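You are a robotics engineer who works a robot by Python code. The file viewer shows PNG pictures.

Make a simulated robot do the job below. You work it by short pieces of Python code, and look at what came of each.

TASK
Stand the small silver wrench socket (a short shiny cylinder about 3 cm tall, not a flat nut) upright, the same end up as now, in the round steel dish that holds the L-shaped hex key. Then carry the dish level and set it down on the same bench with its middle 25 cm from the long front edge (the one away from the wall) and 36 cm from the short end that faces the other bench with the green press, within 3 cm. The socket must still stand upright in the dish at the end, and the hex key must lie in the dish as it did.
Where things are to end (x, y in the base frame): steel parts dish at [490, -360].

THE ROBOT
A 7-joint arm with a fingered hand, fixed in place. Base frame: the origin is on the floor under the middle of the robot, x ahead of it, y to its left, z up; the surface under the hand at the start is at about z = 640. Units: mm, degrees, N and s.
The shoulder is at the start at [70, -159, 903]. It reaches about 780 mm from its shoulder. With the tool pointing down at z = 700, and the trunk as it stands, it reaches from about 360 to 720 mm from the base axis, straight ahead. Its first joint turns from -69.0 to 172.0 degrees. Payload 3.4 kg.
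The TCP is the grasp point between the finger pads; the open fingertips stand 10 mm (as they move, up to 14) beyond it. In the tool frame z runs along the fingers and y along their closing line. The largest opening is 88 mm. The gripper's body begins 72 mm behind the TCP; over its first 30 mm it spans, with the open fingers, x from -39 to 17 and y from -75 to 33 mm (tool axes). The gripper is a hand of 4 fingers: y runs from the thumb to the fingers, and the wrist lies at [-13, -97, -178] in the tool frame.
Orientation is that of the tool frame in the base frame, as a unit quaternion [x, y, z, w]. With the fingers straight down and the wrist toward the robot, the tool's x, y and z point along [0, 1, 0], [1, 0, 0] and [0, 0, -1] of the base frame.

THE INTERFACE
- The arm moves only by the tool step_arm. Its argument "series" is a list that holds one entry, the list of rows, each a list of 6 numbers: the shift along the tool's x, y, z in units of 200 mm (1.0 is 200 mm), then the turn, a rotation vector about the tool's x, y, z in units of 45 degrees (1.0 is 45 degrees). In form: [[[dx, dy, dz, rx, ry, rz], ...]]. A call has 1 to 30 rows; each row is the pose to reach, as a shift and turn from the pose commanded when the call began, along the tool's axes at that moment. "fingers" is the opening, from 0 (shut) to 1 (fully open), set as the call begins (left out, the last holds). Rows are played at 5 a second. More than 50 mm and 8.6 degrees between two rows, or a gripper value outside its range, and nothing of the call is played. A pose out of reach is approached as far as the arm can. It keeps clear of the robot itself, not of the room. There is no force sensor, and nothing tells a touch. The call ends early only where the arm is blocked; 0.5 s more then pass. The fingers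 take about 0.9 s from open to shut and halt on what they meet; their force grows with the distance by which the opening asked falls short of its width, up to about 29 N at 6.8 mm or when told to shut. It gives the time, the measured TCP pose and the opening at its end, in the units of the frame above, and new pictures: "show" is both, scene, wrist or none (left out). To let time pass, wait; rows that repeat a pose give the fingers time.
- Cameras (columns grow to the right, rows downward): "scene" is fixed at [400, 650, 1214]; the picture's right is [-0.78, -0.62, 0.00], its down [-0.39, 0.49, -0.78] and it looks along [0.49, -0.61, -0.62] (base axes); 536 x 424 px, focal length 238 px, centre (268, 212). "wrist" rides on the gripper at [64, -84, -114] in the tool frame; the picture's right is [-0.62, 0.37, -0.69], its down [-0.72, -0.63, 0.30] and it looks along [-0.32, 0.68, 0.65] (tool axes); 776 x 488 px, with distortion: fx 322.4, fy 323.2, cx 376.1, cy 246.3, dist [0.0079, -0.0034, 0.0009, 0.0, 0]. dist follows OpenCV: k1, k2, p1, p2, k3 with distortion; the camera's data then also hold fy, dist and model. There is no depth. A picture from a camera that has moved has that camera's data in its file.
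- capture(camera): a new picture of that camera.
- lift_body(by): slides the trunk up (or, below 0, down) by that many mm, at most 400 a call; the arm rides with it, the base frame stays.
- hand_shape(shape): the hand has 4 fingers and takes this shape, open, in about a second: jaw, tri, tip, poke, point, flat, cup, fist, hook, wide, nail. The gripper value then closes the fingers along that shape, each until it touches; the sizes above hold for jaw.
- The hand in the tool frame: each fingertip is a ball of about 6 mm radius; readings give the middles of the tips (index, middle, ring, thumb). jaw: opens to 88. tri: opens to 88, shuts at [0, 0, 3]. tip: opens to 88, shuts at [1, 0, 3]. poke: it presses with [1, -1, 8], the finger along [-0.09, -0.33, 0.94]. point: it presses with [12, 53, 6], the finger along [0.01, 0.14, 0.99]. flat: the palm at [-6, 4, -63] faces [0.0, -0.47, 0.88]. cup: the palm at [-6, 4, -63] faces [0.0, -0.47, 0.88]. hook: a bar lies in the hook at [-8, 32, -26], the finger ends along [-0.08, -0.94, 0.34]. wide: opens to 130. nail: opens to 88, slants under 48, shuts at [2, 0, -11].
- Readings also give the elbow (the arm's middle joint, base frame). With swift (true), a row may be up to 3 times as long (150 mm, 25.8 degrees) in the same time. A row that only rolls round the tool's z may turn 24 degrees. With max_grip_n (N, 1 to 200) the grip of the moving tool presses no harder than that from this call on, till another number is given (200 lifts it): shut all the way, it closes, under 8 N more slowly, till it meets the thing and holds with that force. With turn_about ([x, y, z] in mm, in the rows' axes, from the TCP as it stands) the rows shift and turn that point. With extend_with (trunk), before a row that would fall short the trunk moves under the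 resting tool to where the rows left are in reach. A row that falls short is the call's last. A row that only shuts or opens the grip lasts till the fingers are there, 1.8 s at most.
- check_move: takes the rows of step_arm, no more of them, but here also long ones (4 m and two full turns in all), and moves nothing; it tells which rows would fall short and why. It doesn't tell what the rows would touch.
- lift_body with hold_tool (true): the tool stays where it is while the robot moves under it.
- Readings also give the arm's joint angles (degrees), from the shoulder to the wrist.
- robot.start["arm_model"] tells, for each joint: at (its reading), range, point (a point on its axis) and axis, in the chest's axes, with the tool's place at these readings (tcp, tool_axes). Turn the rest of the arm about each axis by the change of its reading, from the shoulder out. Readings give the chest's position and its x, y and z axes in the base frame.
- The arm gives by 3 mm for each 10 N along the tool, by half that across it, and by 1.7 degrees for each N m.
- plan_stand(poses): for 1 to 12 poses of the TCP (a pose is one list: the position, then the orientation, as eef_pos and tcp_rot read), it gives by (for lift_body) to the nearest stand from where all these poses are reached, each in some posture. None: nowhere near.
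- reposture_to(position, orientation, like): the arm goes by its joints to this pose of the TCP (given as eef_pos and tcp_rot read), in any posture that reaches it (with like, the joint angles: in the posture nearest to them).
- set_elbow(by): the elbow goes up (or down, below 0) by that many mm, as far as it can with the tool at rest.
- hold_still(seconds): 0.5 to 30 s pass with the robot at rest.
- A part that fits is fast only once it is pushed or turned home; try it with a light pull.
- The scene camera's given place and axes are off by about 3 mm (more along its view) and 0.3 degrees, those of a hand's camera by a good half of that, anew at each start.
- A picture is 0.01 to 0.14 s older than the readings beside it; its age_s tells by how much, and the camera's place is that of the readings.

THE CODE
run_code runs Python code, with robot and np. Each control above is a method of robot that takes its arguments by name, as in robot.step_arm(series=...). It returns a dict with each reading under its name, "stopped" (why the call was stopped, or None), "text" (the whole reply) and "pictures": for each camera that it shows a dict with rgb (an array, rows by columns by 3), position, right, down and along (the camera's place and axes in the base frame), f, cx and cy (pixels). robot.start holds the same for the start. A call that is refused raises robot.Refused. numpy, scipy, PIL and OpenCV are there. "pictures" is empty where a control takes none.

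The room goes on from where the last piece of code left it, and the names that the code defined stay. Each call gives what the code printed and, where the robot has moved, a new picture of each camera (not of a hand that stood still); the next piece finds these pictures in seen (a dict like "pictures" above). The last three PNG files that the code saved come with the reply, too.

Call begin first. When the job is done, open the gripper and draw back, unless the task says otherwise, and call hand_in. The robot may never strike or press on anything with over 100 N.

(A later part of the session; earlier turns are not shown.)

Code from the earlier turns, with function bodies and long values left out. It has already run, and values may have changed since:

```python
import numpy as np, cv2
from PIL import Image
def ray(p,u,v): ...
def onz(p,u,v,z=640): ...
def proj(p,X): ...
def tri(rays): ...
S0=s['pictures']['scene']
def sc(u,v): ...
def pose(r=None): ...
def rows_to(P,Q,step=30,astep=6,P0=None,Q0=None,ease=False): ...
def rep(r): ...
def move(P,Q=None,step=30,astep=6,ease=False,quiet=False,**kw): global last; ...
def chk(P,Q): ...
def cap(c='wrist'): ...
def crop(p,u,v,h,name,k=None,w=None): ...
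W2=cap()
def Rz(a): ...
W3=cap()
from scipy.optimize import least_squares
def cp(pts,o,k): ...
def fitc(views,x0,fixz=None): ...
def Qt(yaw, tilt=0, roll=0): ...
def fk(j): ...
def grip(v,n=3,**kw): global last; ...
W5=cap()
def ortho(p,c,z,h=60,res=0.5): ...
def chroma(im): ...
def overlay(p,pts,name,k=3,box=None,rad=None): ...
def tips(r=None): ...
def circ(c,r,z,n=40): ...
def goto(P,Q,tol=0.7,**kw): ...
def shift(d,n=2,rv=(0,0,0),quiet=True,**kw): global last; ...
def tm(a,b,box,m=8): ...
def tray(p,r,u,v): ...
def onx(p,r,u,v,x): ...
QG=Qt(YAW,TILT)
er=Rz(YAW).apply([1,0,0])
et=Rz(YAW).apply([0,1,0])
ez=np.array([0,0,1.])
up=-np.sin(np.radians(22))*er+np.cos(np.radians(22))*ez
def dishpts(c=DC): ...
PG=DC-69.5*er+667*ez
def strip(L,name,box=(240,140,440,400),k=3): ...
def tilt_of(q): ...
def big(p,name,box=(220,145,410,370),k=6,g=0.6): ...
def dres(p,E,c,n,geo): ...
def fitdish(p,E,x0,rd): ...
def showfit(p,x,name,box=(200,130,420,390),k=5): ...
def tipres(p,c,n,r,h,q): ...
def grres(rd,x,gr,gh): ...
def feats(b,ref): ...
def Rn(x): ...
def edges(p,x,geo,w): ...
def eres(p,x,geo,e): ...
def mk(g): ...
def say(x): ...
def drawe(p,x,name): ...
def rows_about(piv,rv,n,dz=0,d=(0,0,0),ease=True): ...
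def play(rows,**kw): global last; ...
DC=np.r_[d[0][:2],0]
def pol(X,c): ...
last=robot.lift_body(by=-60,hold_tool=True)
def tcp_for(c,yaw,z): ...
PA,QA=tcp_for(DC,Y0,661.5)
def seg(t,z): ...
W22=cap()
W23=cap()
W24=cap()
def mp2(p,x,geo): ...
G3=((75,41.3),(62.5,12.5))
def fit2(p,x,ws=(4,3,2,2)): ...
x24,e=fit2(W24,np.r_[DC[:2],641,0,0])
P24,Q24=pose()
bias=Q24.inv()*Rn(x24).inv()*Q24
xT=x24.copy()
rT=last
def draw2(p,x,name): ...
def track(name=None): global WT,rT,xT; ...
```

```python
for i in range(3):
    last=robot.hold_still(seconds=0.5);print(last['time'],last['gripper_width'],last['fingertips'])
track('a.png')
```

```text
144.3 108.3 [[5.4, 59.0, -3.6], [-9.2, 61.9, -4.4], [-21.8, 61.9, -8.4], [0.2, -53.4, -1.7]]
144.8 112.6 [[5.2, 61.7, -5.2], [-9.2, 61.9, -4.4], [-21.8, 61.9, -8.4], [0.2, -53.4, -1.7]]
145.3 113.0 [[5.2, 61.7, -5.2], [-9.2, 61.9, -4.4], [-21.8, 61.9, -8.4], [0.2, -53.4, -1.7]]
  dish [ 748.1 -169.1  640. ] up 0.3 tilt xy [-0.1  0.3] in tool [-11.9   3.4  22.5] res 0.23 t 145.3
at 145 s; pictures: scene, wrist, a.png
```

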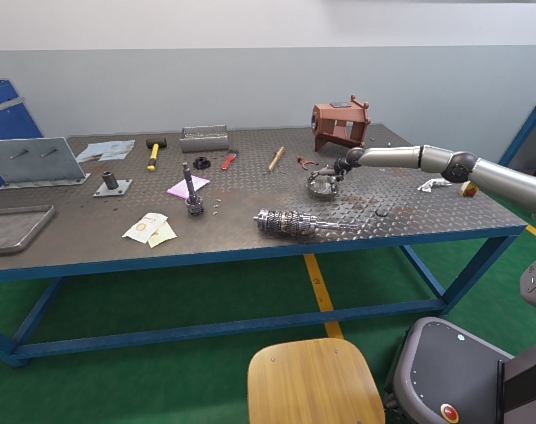

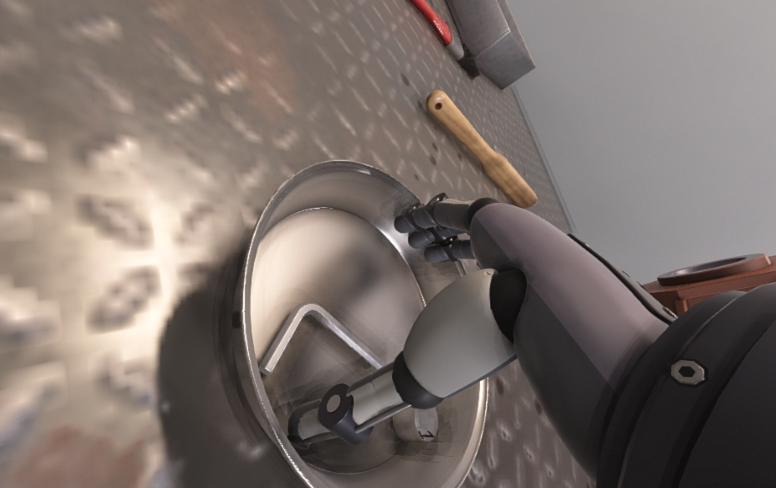

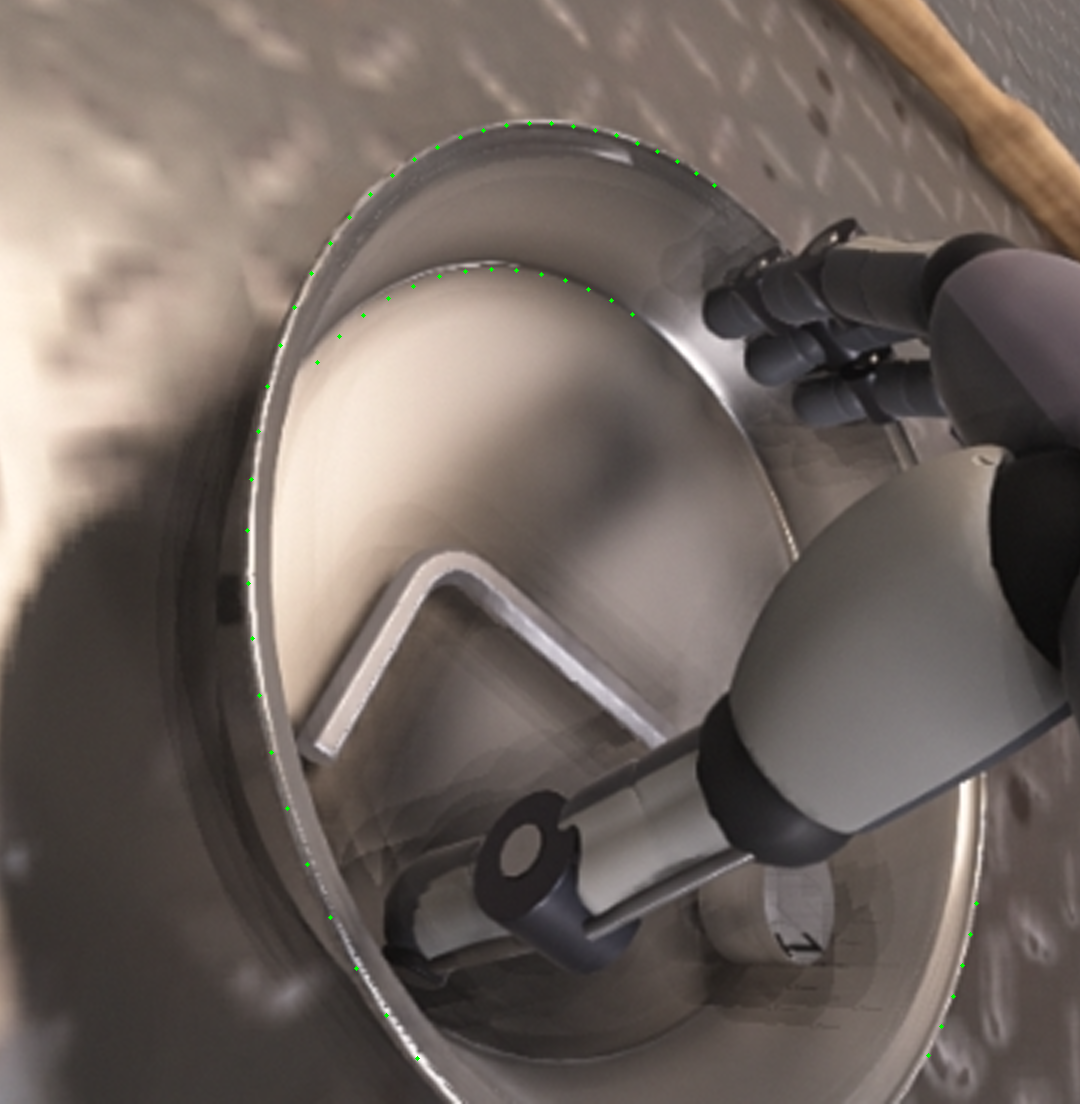

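```python
grip(1.0,n=3)
for i in range(3):
    last=robot.hold_still(seconds=0.7);print(last['time'],last['gripper_width'],last['fingertips'],last['eef_pos'])
    track('a.png')
```

```text
grip 1.0 w 125.6 [[4.0, 64.4, -9.3], [-10.0, 67.8, -9.7], [-24.9, 74.7, -18.1], [-9.1, -59.9, -5.9]] [746.9, -155.2, 669.7] None
148.1 127.7 [[5.2, 62.0, -12.0], [-9.1, 71.7, -11.1], [-23.0, 72.6, -14.9], [-7.1, -64.0, -8.0]] [748.6, -156.2, 670.1]
  dish [ 751.7 -169.   642.5] up 2.9 tilt xy [-2.4 -0.9] in tool [-12.4   2.3  27.8] res 0.53 t 148.1
148.8 127.7 [[4.4, 62.9, -10.4], [-9.1, 71.7, -11.1], [-23.0, 72.6, -14.9], [-9.8, -63.1, -7.7]] [747.9, -154.7, 670.0]
  dish [ 747.8 -170.2  640.2] up 0.6 tilt xy [ 0.5 -0.2] in tool [-15.5  -1.   29.7] res 0.37 t 148.8
149.6 121.7 [[4.2, 63.4, -5.8], [-9.7, 71.5, -10.8], [-23.0, 72.6, -14.9], [-9.9, -62.4, -7.8]] [746.7, -154.6, 672.5]
  dish [ 746.4 -173.   640.8] up 1.1 tilt xy [0.7 0.5] in tool [-18.4  -1.1  31.7] res 0.24 t 149.6
at 150 s; pictures: scene, wrist, a.png
```

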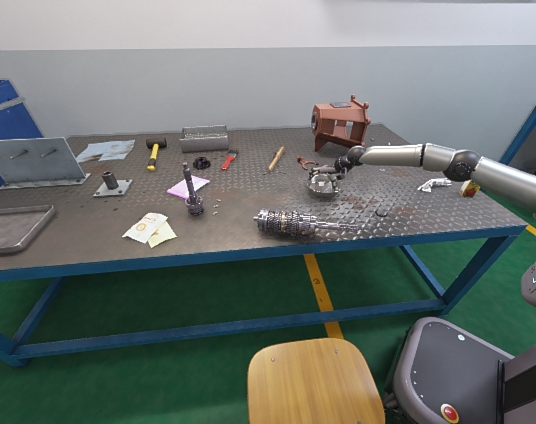

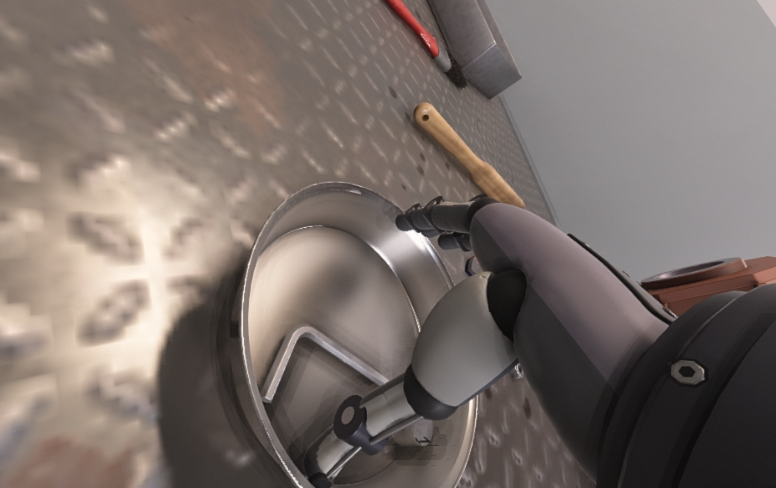

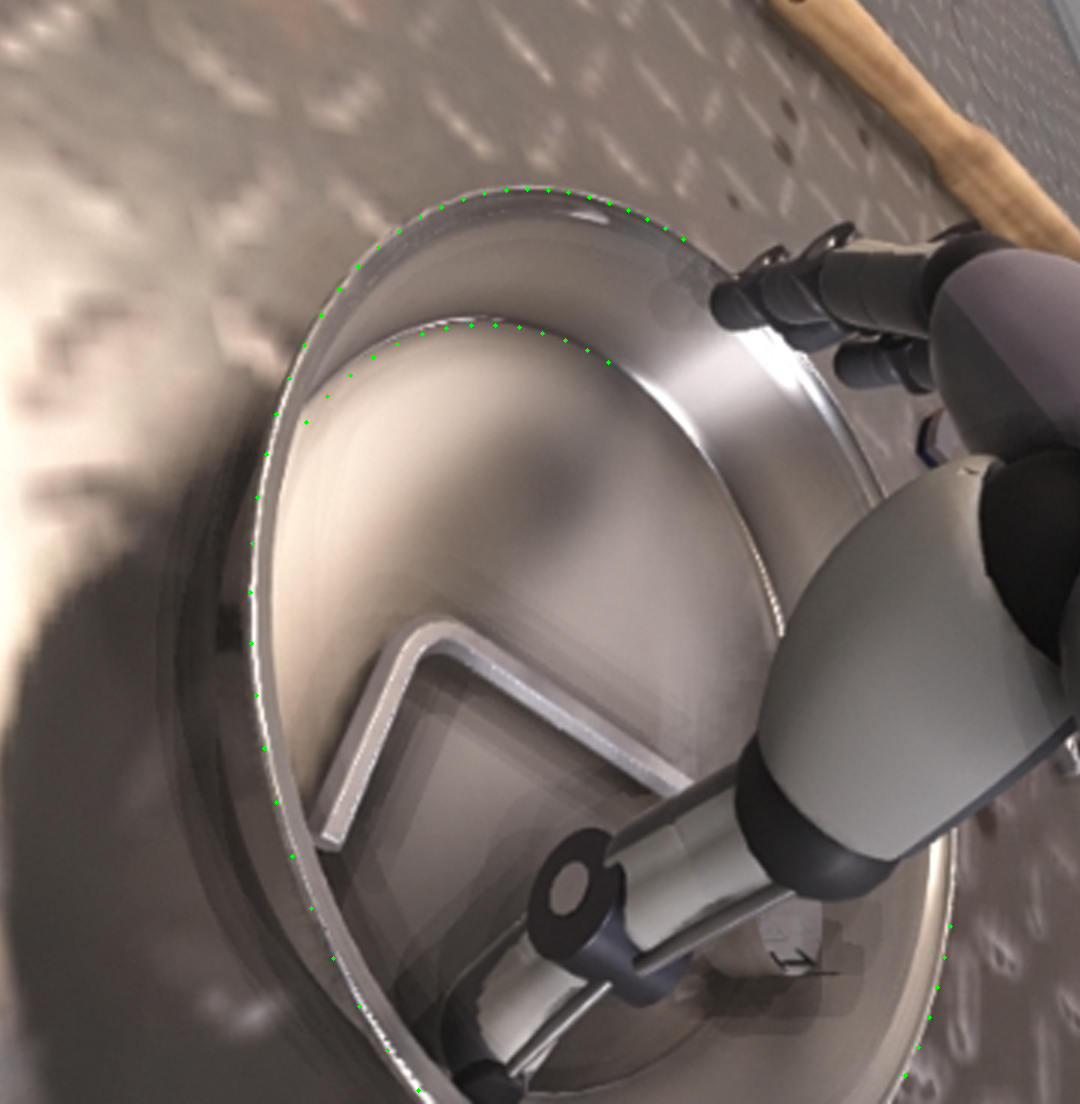

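```python
shift([0,0,7],n=3,quiet=False);print(last['fingertips']);track()
grip(0.72,n=4);track('a.png')
```

```text
t 152.0 pos [744.8, -156.5, 666.7] rot [0.743, 0.668, 0.019, 0.02] w 129.7 stopped None 
  j [105.7, 1.9, 7.4, 31.2, -17.4, -35.2, 14.0] elbow [345.9, -163.9, 889.1] chest 841.8
[[5.7, 77.0, -18.5], [-8.9, 71.3, -11.4], [-23.0, 72.6, -14.9], [-4.1, -71.9, -14.7]]
  dish [ 741.1 -172.7  635.4] up -4.3 tilt xy [ 3.1 -0.6] in tool [-16.5  -3.7  31.1] res 0.53 t 152.0
grip 0.72 w 93.3 [[5.5, 50.1, 0.7], [-9.1, 52.8, 1.8], [-23.4, 50.9, -0.7], [-0.2, -53.1, -0.8]] [746.1, -156.4, 670.5] None
  dish [ 743.7 -174.1  639.7] up 0.1 tilt xy [ 1.9 -0.3] in tool [-17.8  -2.5  30.7] res 0.53 t 154.7
at 155 s; pictures: scene, wrist, a.png
```

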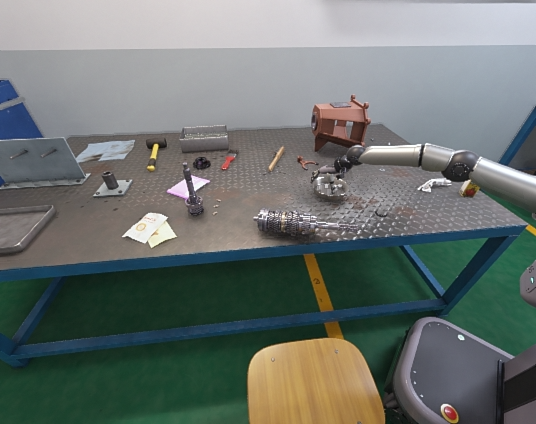

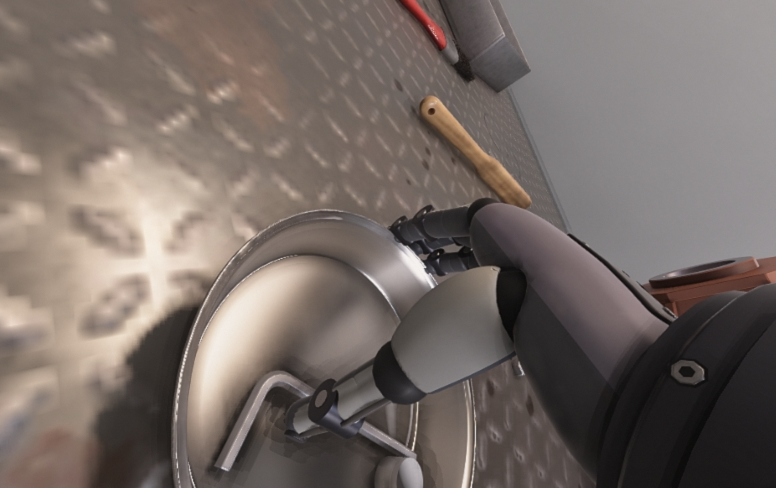

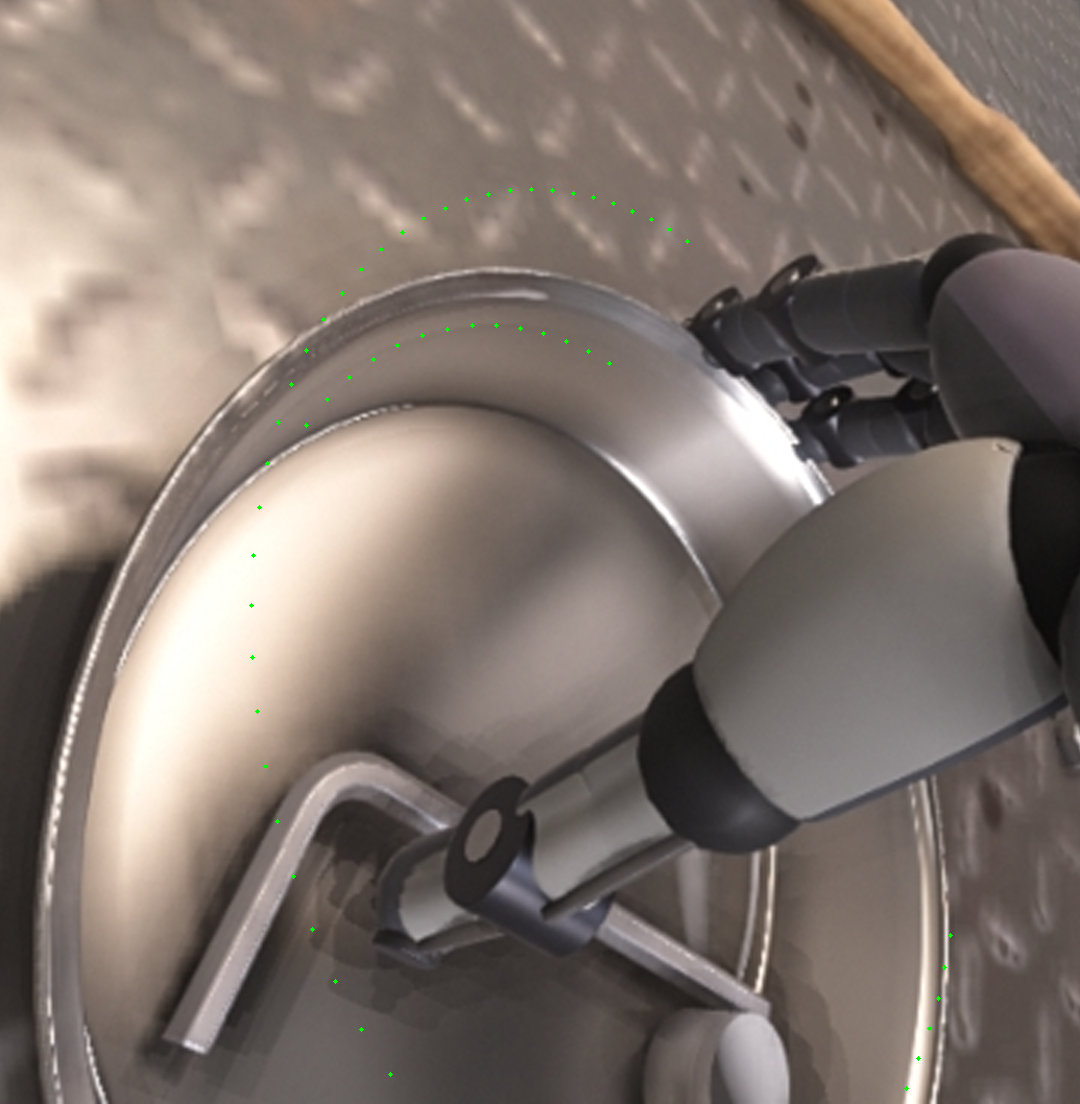

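```python
grip(0.82,n=3)
shift([0,0,22],n=6,quiet=False)
shift([-15,0,35],n=5,quiet=False)
move([680,-215,765],Qt(0,3),step=20)
W25=cap();crop(W25,*proj(W25,[720,-172,660]),120,'a.png',k=5)
```

```text
grip 0.82 w 106.6 [[4.9, 58.1, -3.1], [-8.9, 59.0, -2.3], [-23.8, 60.3, -5.9], [0.1, -59.3, -4.7]] [744.4, -155.3, 668.1] None
t 157.2 pos [744.3, -157.5, 691.0] rot [0.744, 0.668, 0.018, 0.02] w 106.5 stopped None 
  j [107.9, 1.9, 7.6, 31.1, -17.1, -37.6, 13.7] elbow [344.3, -164.2, 900.1] chest 841.9
t 158.6 pos [729.0, -157.2, 725.1] rot [0.744, 0.668, 0.018, 0.021] w 106.5 stopped None 
  j [117.8, 2.5, 6.6, 43.4, -17.3, -35.3, 15.1] elbow [331.7, -169.9, 949.4] chest 841.9
t 160.1 pos [678.5, -215.4, 765.9] rot [0.705, 0.708, 0.021, 0.019] w 106.5 stopped None 
  j [133.4, 16.1, 10.9, 64.3, -22.8, -30.7, 4.1] elbow [286.9, -229.6, 1008.8] chest 842.2
a.png origin 124 137 scale 5
at 160 s; pictures: scene, wrist, a.png
```

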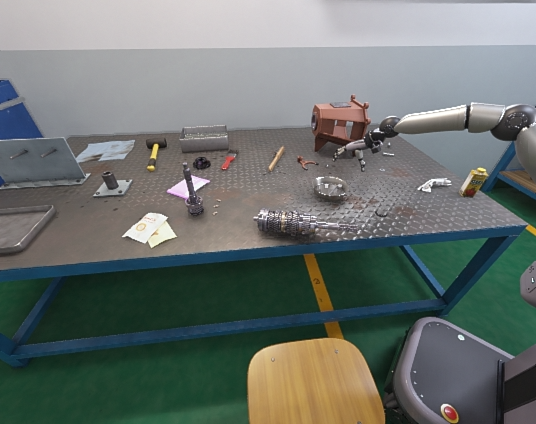

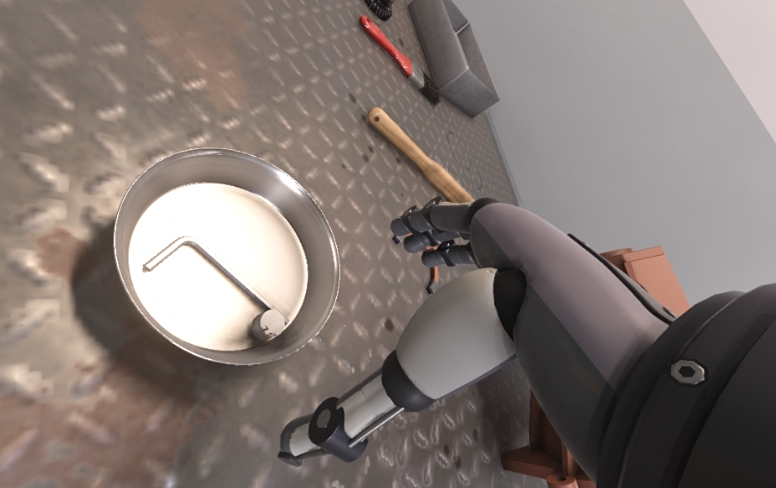

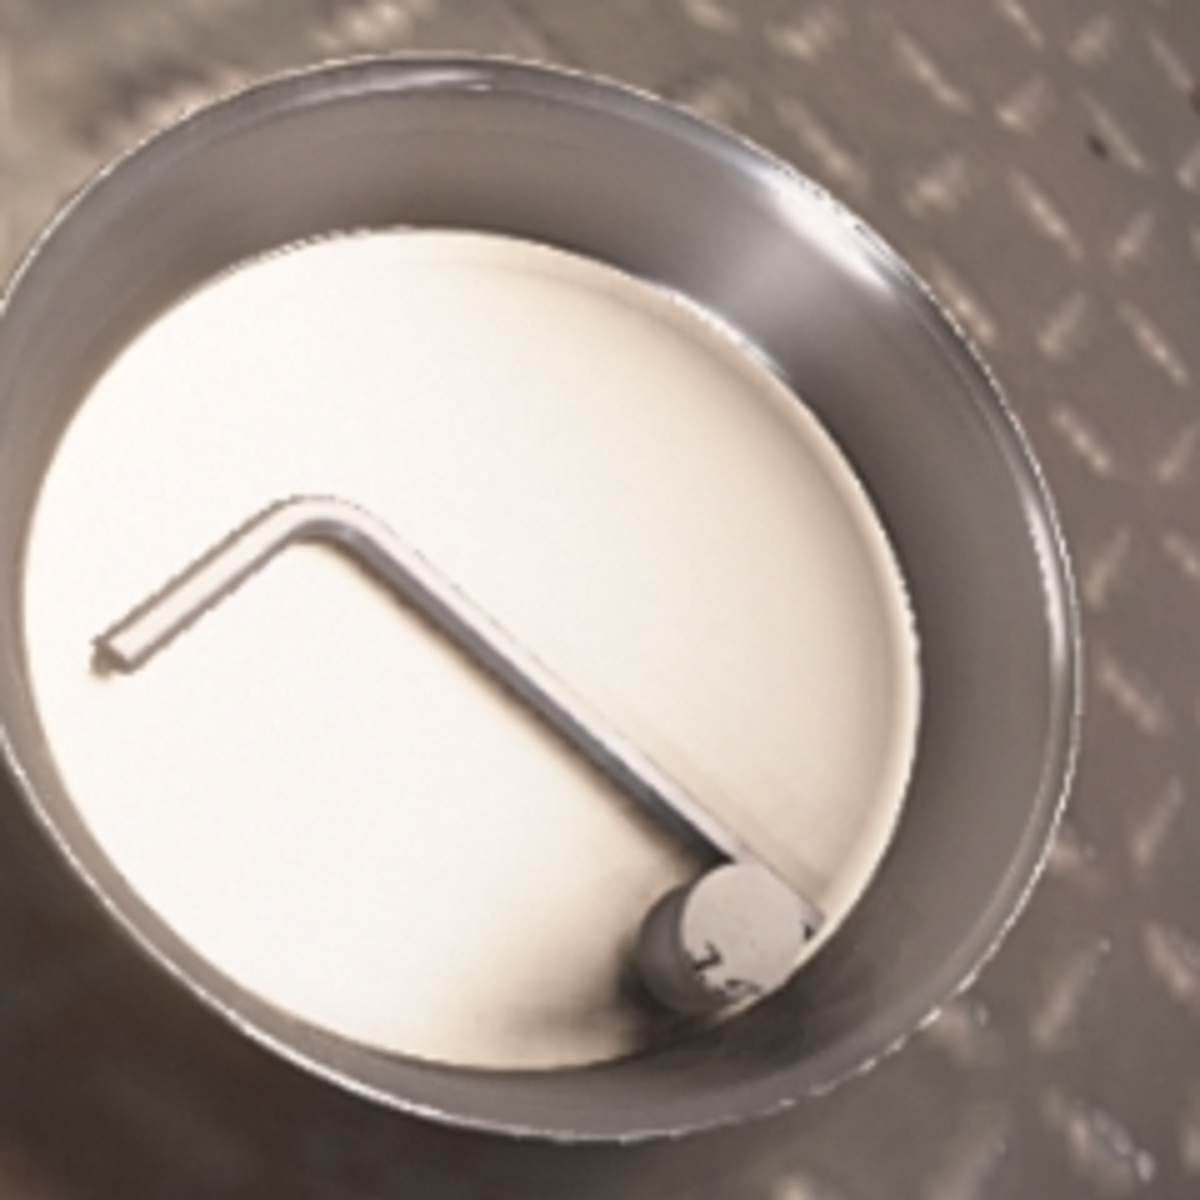

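```python
o=(124,137)
rim25=cp([(420,52),(250,80),(100,170),(0,305),(0,745),(110,905),(250,1035),(420,1115),(620,1142),(800,1100),(940,1015),(1040,865),(1081,680),(1060,510),(985,345),(860,220),(720,122),(570,68)],o,5)
d=fitc([(W25,rim25)],[720,-170,75,682],fixz=682.5);print(d);DC=np.r_[d[0][:2],0]
k25=[onz(W25,*a,659) for a in cp([(117,650),(325,512),(815,925)],o,5)];so=onz(W25,*cp([(742,930)],o,5)[0],668)
print('key now',[pol(k,DC) for k in k25],'long arm dir',pol(k25[2],k25[1]),'socket',so,pol(so,DC))
Y0=0;TL=0
def tcp_for(c,yaw,z): 
    Q=Qt(yaw,TL);P=np.r_[c[:2],0]+Q.apply([6,0,0]);P[2]=z;return P,Q
PA,QA=tcp_for(DC,Y0,662.5);print(PA);chk(PA,QA)
grip(0.74,n=3)
move(PA+[0,0,45],QA,step=15,ease=True)
W26=cap();W26['r']=last;x26,e=fit2(W26,np.r_[DC[:2],641,0,0]);print(x26,e);draw2(W26,x26,'a.png')
```

```text
(array([ 717.4, -170.5,   74.8]), np.float64(0.6589877777383311))
key now [array([ 55.9, 143.6]), array([ 34.5, 116. ]), array([  58.2, -101.6])] long arm dir [ 88.1 -87.8] socket [ 692.9 -216.   668. ] [  51.7 -118.3]
[ 717.4 -164.5  662.5]
every row is in reach
fingertips at the last pose, as now bent (base frame): [[778.0, -159.0, 665.0], [778.0, -173.0, 664.0], [779.0, -188.0, 667.0], [659.0, -164.0, 667.0]]
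grip 0.74 w 96.8 [[5.2, 53.4, -0.2], [-9.0, 54.2, 0.7], [-23.2, 54.4, -1.8], [-0.1, -54.3, -1.1]] [678.5, -215.3, 765.9] None
t 163.7 pos [719.0, -163.8, 706.9] rot [0.71, 0.704, -0.003, -0.001] w 96.8 stopped None 
  j [115.3, 6.9, 13.4, 41.8, -20.0, -38.3, 6.8] elbow [335.5, -186.7, 931.9] chest 842.2
[ 718.9 -171.6  637.1   -1.1    0.5] 0.4704558056443108
at 164 s; pictures: scene, wrist, a.png
```

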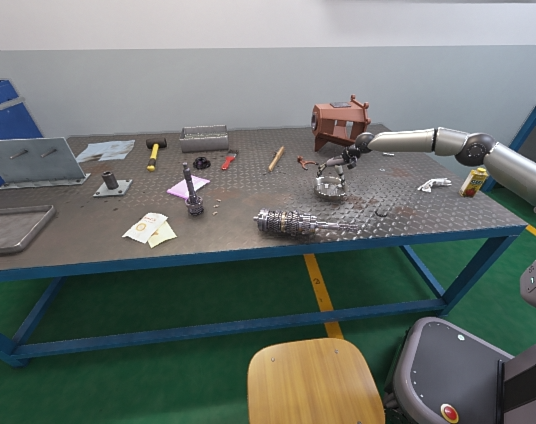

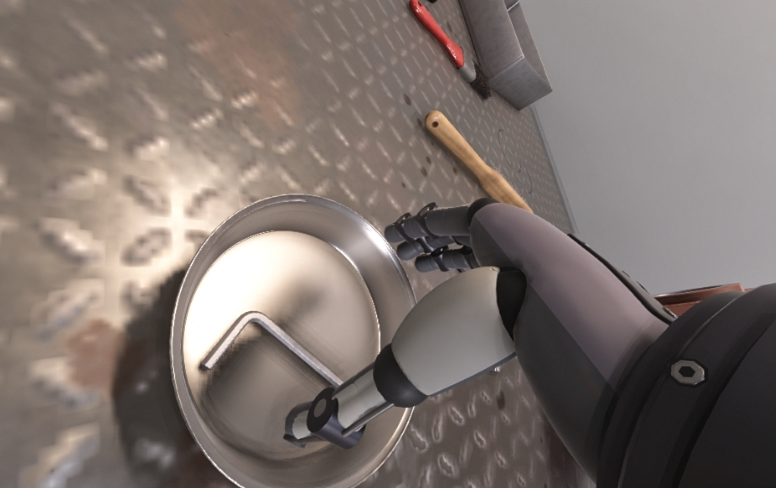

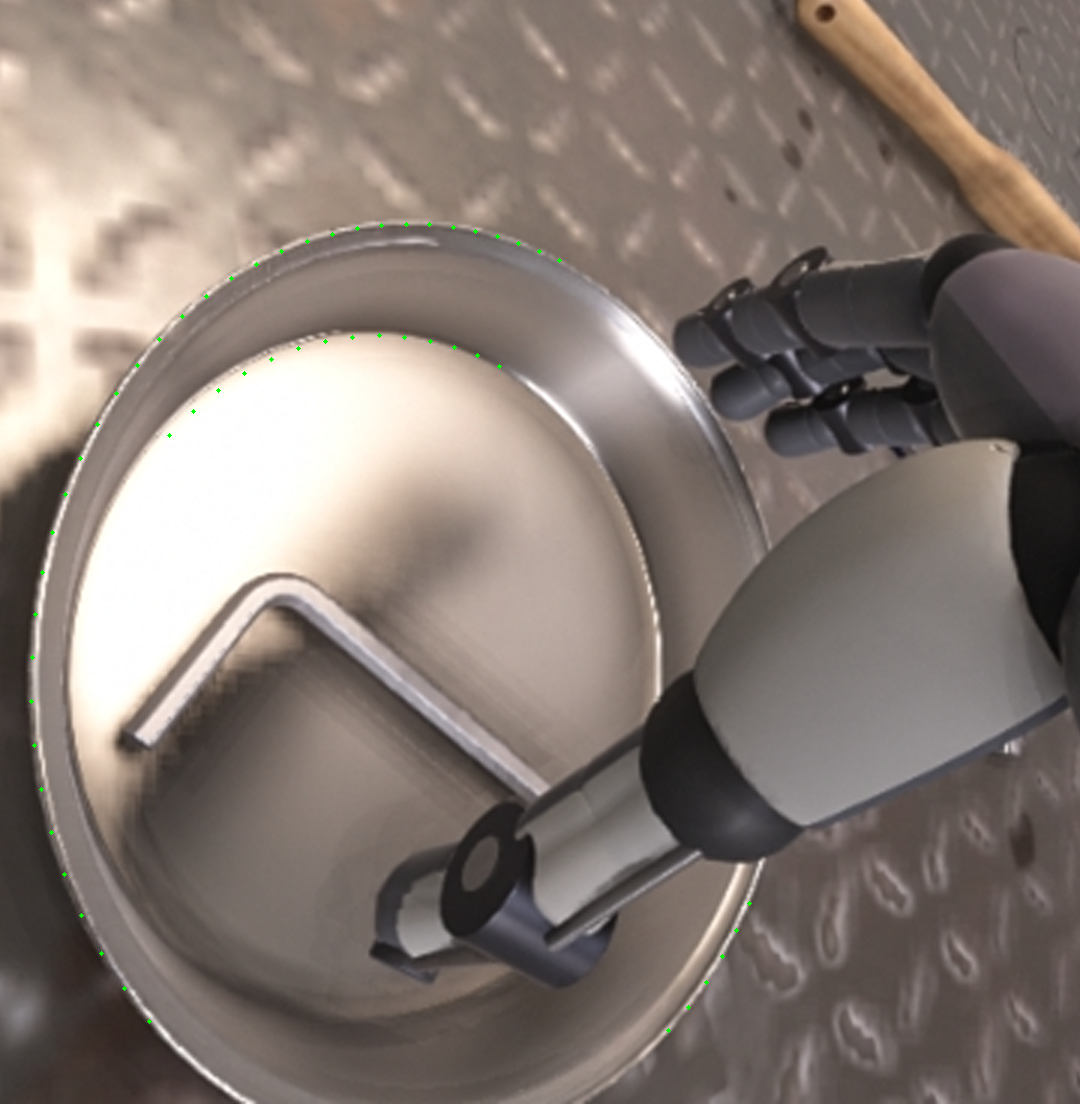

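```python
move([717.2,-164.5,678],QA,step=8,ease=True)
move([717.2,-164.5,661.5],QA,step=5,ease=True)
W24=cap();W24['r']=last;x24,e=fit2(W24,np.r_[DC[:2],640,0,0]);print(x24,e)
P24,Q24=pose();bias=Q24.inv()*Rn(x24).inv()*Q24;xT=x24.copy();rT=last
track()
grip(0.88,n=3)
for i in range(3):
    last=robot.hold_still(seconds=0.7);print(last['gripper_width'],last['fingertips'],last['eef_pos'])
    track('a.png')
```

```text
t 165.2 pos [717.6, -163.0, 677.0] rot [0.707, 0.707, 0.001, -0.003] w 96.8 stopped None 
  j [113.9, 7.4, 13.0, 45.1, -20.1, -33.3, 6.9] elbow [336.7, -188.3, 928.6] chest 842.2
t 166.5 pos [716.8, -165.7, 661.3] rot [0.706, 0.708, 0.0, 0.002] w 96.8 stopped None 
  j [112.7, 7.4, 12.4, 46.0, -20.4, -31.0, 7.2] elbow [337.0, -189.0, 925.5] chest 842.2
[ 719.  -172.1  639.    -0.5   -0.2] 0.2434343702315962
  dish [ 719.5 -172.3  638.8] up -0.2 tilt xy [0.2 0.4] in tool [-6.5  2.7 22.5] res 0.28 t 166.5
grip 0.88 w 112.1 [[5.0, 59.9, -4.3], [-9.0, 61.5, -4.3], [-22.1, 60.5, -7.6], [-0.2, -53.7, -1.9]] [716.5, -165.5, 663.1] None
99.0 [[5.0, 60.0, -5.1], [-8.9, 60.4, -4.8], [-22.4, 60.1, -5.7], [-0.5, -55.1, -0.8]] [717.9, -166.3, 663.9]
  dish [ 720.  -175.7  638.7] up -0.3 tilt xy [0.3 0.4] in tool [-9.3  1.9 25.2] res 0.23 t 168.9
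120.6 [[5.0, 60.0, -5.1], [-9.7, 59.7, -3.9], [-22.4, 60.1, -5.7], [-2.2, -56.8, -4.3]] [718.3, -166.3, 664.9]
  dish [ 719.5 -175.2  640. ] up 1.0 tilt xy [0.3 0.5] in tool [-8.8  1.  25. ] res 0.26 t 169.8
118.4 [[4.9, 60.8, -5.4], [-8.9, 62.0, -3.6], [-23.0, 61.7, -6.7], [-0.8, -56.4, -4.1]] [716.3, -165.7, 665.6]
  dish [ 720.8 -175.1  639.3] up 0.2 tilt xy [0.3 0.4] in tool [-9.3  4.2 26.4] res 0.25 t 170.5
at 171 s; pictures: scene, wrist, a.png
```

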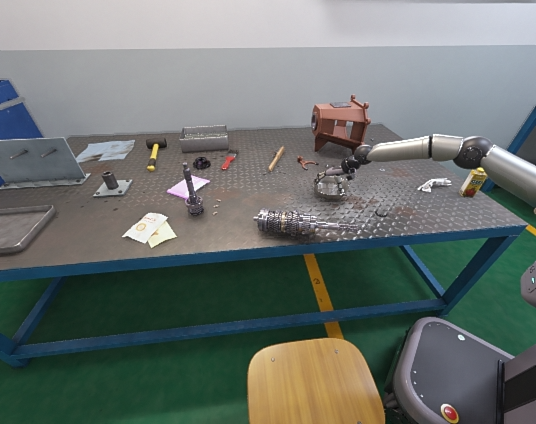

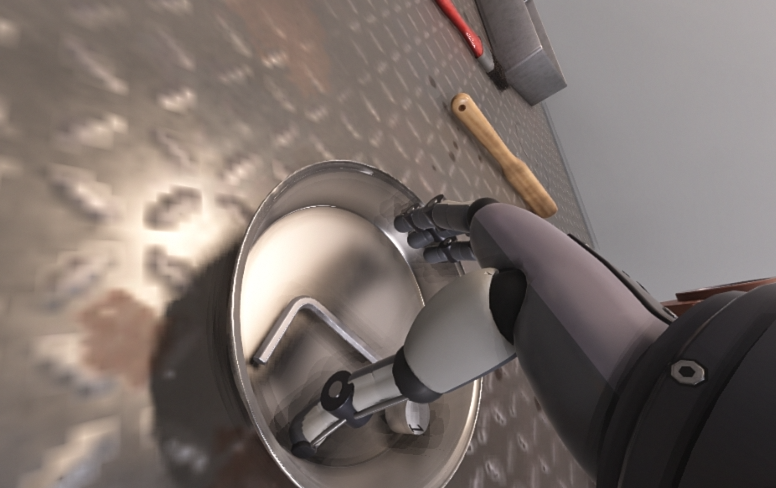

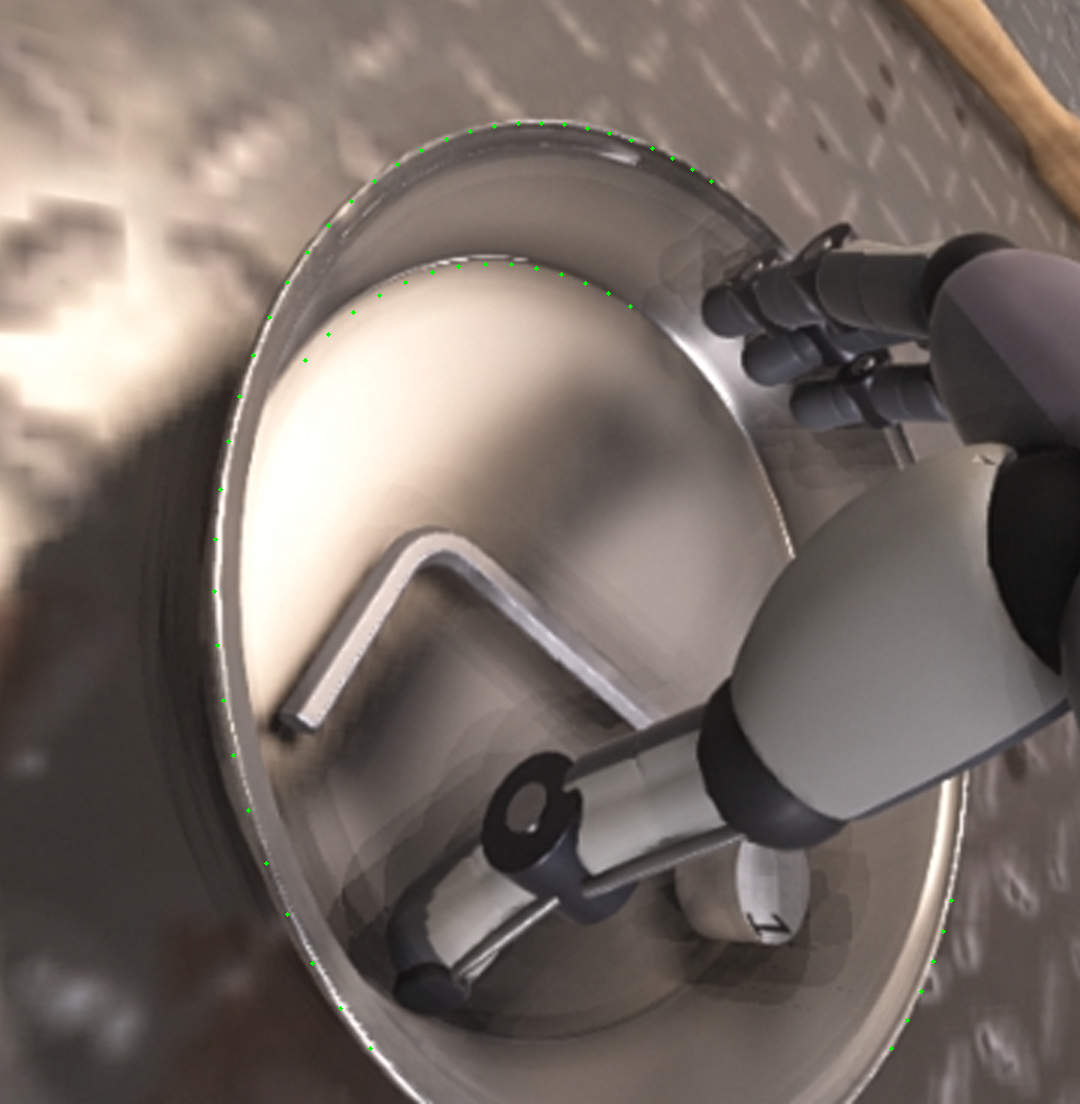

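```python
grip(0.72,n=4);track()
shift([0,0,25],n=6);shift([-10,0,35],n=4)
move([670,-215,765],Qt(0,3),step=20)
W27=cap();W27['r']=last;x27,e=fit2(W27,np.r_[xT[:3],0,0],(7,4,2,2));print(x27,e)
crop(W27,*proj(W27,[720,-172,660]),120,'a.png',k=4)
for n,uv in dict(c1=(1147,565),c2=(1168,585),c3=(1215,587)).items(): print(n,onz(S0,*sc(*uv),641))
for n,uv in dict(t1=(1207,455),t2=(1222,478),t3=(1288,482)).items(): print(n,onz(S0,*sc(*uv),755))
last=robot.lift_body(by=100,hold_tool=True);rep(last)
move([560,-150,790],Qt(10,5),step=25)
W28=cap()
```

```text
grip 0.72 w 120.9 [[6.1, 62.9, -5.5], [-9.4, 63.6, -5.3], [-22.5, 62.8, -6.4], [0.9, -57.0, -3.6]] [717.2, -164.7, 669.3] None
  dish [ 720.8 -177.4  638.9] up -0.2 tilt xy [0.3 0.5] in tool [-12.5   2.9  30.6] res 0.25 t 176.6
t 181.7 pos [670.3, -214.9, 764.8] rot [0.705, 0.708, 0.02, 0.022] w 116.2 stopped None 
  j [135.7, 15.5, 8.9, 68.3, -21.8, -28.6, 4.5] elbow [276.3, -230.5, 1015.7] chest 842.9
[ 721.4 -180.2  639.7   -0.9   -0.5] 0.46060720569558594
a.png origin 129 129 scale 4
c1 [ 288.1 -528.4  641. ]
c2 [ 270.3 -504.1  641. ]
c3 [ 239.1 -525.2  641. ]
t1 [ 293.7 -505.8  755. ]
t2 [ 281.  -469.6  755. ]
t3 [ 241.  -493.6  755. ]
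t 185.2 pos [670.6, -215.3, 764.3] rot [0.705, 0.708, 0.02, 0.02] w 116.2 stopped None 
  j [126.3, 15.4, 7.6, 71.8, -24.8, -15.7, 7.8] elbow [303.9, -229.2, 1076.7] chest 940.4
t 187.4 pos [559.0, -149.1, 790.4] rot [0.642, 0.765, 0.033, 0.027] w 116.2 stopped None 
  j [148.7, 10.9, 3.4, 108.5, -25.5, 0.3, 8.6] elbow [237.1, -208.7, 1162.8] chest 940.4
at 188 s; pictures: scene, wrist, a.png
```

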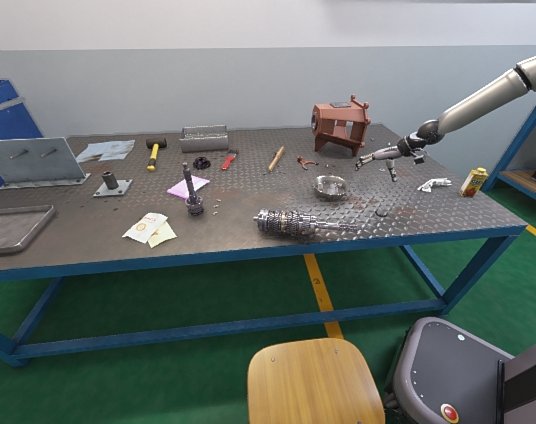

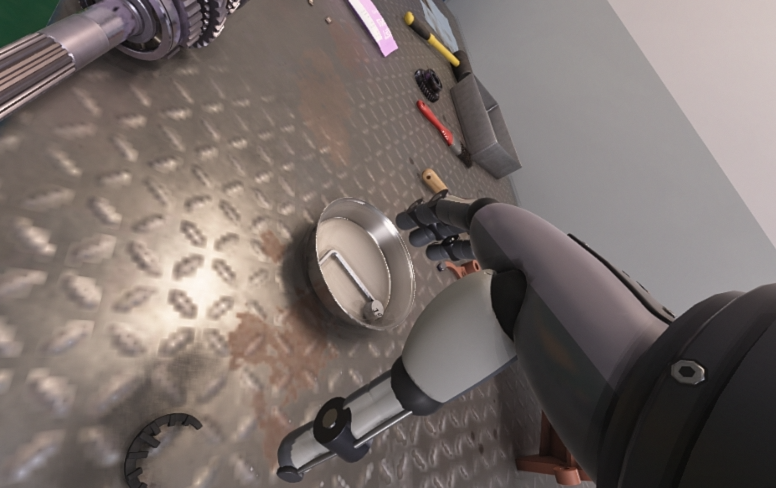

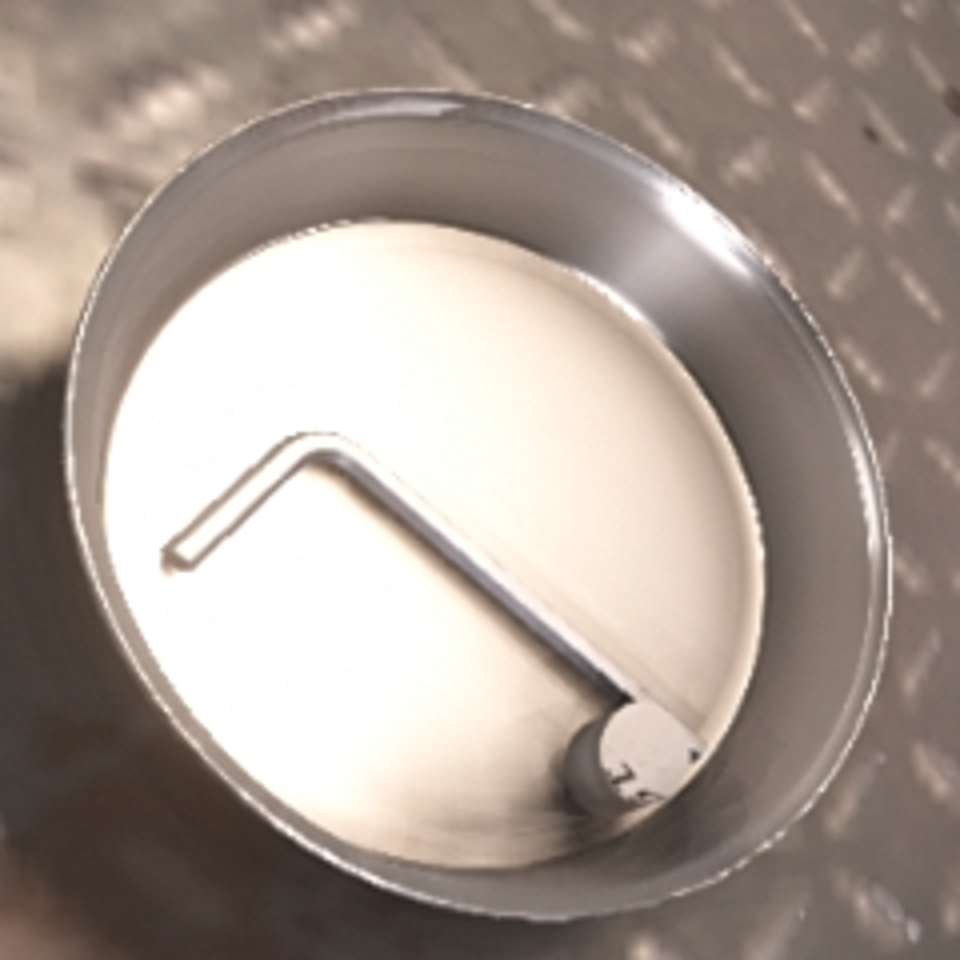

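```python
o=(129,129)
rim27=cp([(400,87),(260,118),(150,205),(85,320),(64,440),(90,590),(170,730),(280,835),(420,903),(560,921),(700,895),(815,810),(880,680),(892,560),(860,410),(780,275),(660,168),(530,103)],o,4)
d=fitc([(W27,rim27)],[720,-170,75,682],fixz=682.5);print(d);DC=np.r_[d[0][:2],0]
k27=[onz(W27,*a,659) for a in cp([(180,555),(320,448),(697,745)],o,4)];so=onz(W27,*cp([(650,753)],o,4)[0],668)
print('key now',[pol(k,DC) for k in k27],'long arm dir',pol(k27[2],k27[1]),'socket',so,pol(so,DC))
print('clip tip',tri([ray(W28,199,425),ray(W2,131,71),ray(W5,86,216),ray(W3,251,102)]))
print('shaft',[onz(W28,u,v,z) for (u,v) in ((0,88),(70,40)) for z in (665,680)])
last=robot.hand_shape(shape='jaw');grip(0.2,n=4)
def setup(yaw,tilt,h=20.5,rad=68.0,tan=4):
    global er,et,QG,PG,up
    er=Rz(yaw).apply([1,0,0]);et=Rz(yaw).apply([0,1,0]);QG=Qt(yaw,tilt)
    PG=DC-rad*er+tan*et+(641+h)*ez;up=-np.sin(np.radians(17))*er+np.cos(np.radians(17))*ez
    print('TCP',PG,'cam',PG+QG.apply([64,-84,-114]),'wrist',PG+QG.apply([-13,-97,-178]))
setup(0,44)
chk(PG+50*up,QG)
move(PG+70*up,QG,step=20,astep=5)
move(PG+42*up,QG,step=10)
W29=cap();overlay(W29,circ(DC,74.5,682.5,60)+circ(DC,64,651.8,40),'a.png',k=4,box=(150,130,450,420))
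```

```text
(array([ 720.1, -180.3,   75.1]), np.float64(0.39683031482057507))
key now [array([ 55.6, 144.4]), array([ 35. , 117.5]), array([ 56.9, -98.3])] long arm dir [ 87.7 -84.8] socket [ 698.6 -226.2  668. ] [  50.7 -115.1]
clip tip (array([ 519.8, -174.9,  642.5]), [0.9588541844831813, 1.2503446282285782, 1.0003962124563044, 1.4847606509066862])
shaft [array([554.3,  56.1, 665. ]), array([548. ,  45.9, 680. ]), array([609.4,  87.5, 665. ]), array([599.6,  75.2, 680. ])]
grip 0.2 w 18.0 [[4.8, 14.3, 3.0], [-8.5, 15.5, 3.0], [-22.3, 16.0, 0.1], [0.4, -14.0, 2.6]] [559.1, -149.1, 790.6] None
TCP [ 652.1 -176.3  661.5] cam [ 512.5 -112.3  685.2] wrist [ 458.6 -189.3  722.2]
every row is in reach
fingertips at the last pose, as now bent (base frame): [[650.0, -171.0, 717.0], [651.0, -185.0, 717.0], [649.0, -199.0, 720.0], [628.0, -176.0, 697.0]]
t 195.6 pos [629.6, -175.5, 728.2] rot [0.656, 0.656, 0.263, 0.264] w 18.0 stopped None 
  j [120.9, 0.9, -4.5, 103.8, -4.0, 64.1, 4.5] elbow [322.8, -162.1, 1058.6] chest 940.4
t 196.6 pos [642.4, -177.6, 701.4] rot [0.656, 0.656, 0.263, 0.264] w 18.0 stopped None 
  j [115.1, 1.4, -4.4, 98.0, -4.1, 64.1, 4.6] elbow [336.5, -168.0, 1032.2] chest 940.4
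at 197 s; pictures: scene, wrist, a.png
```

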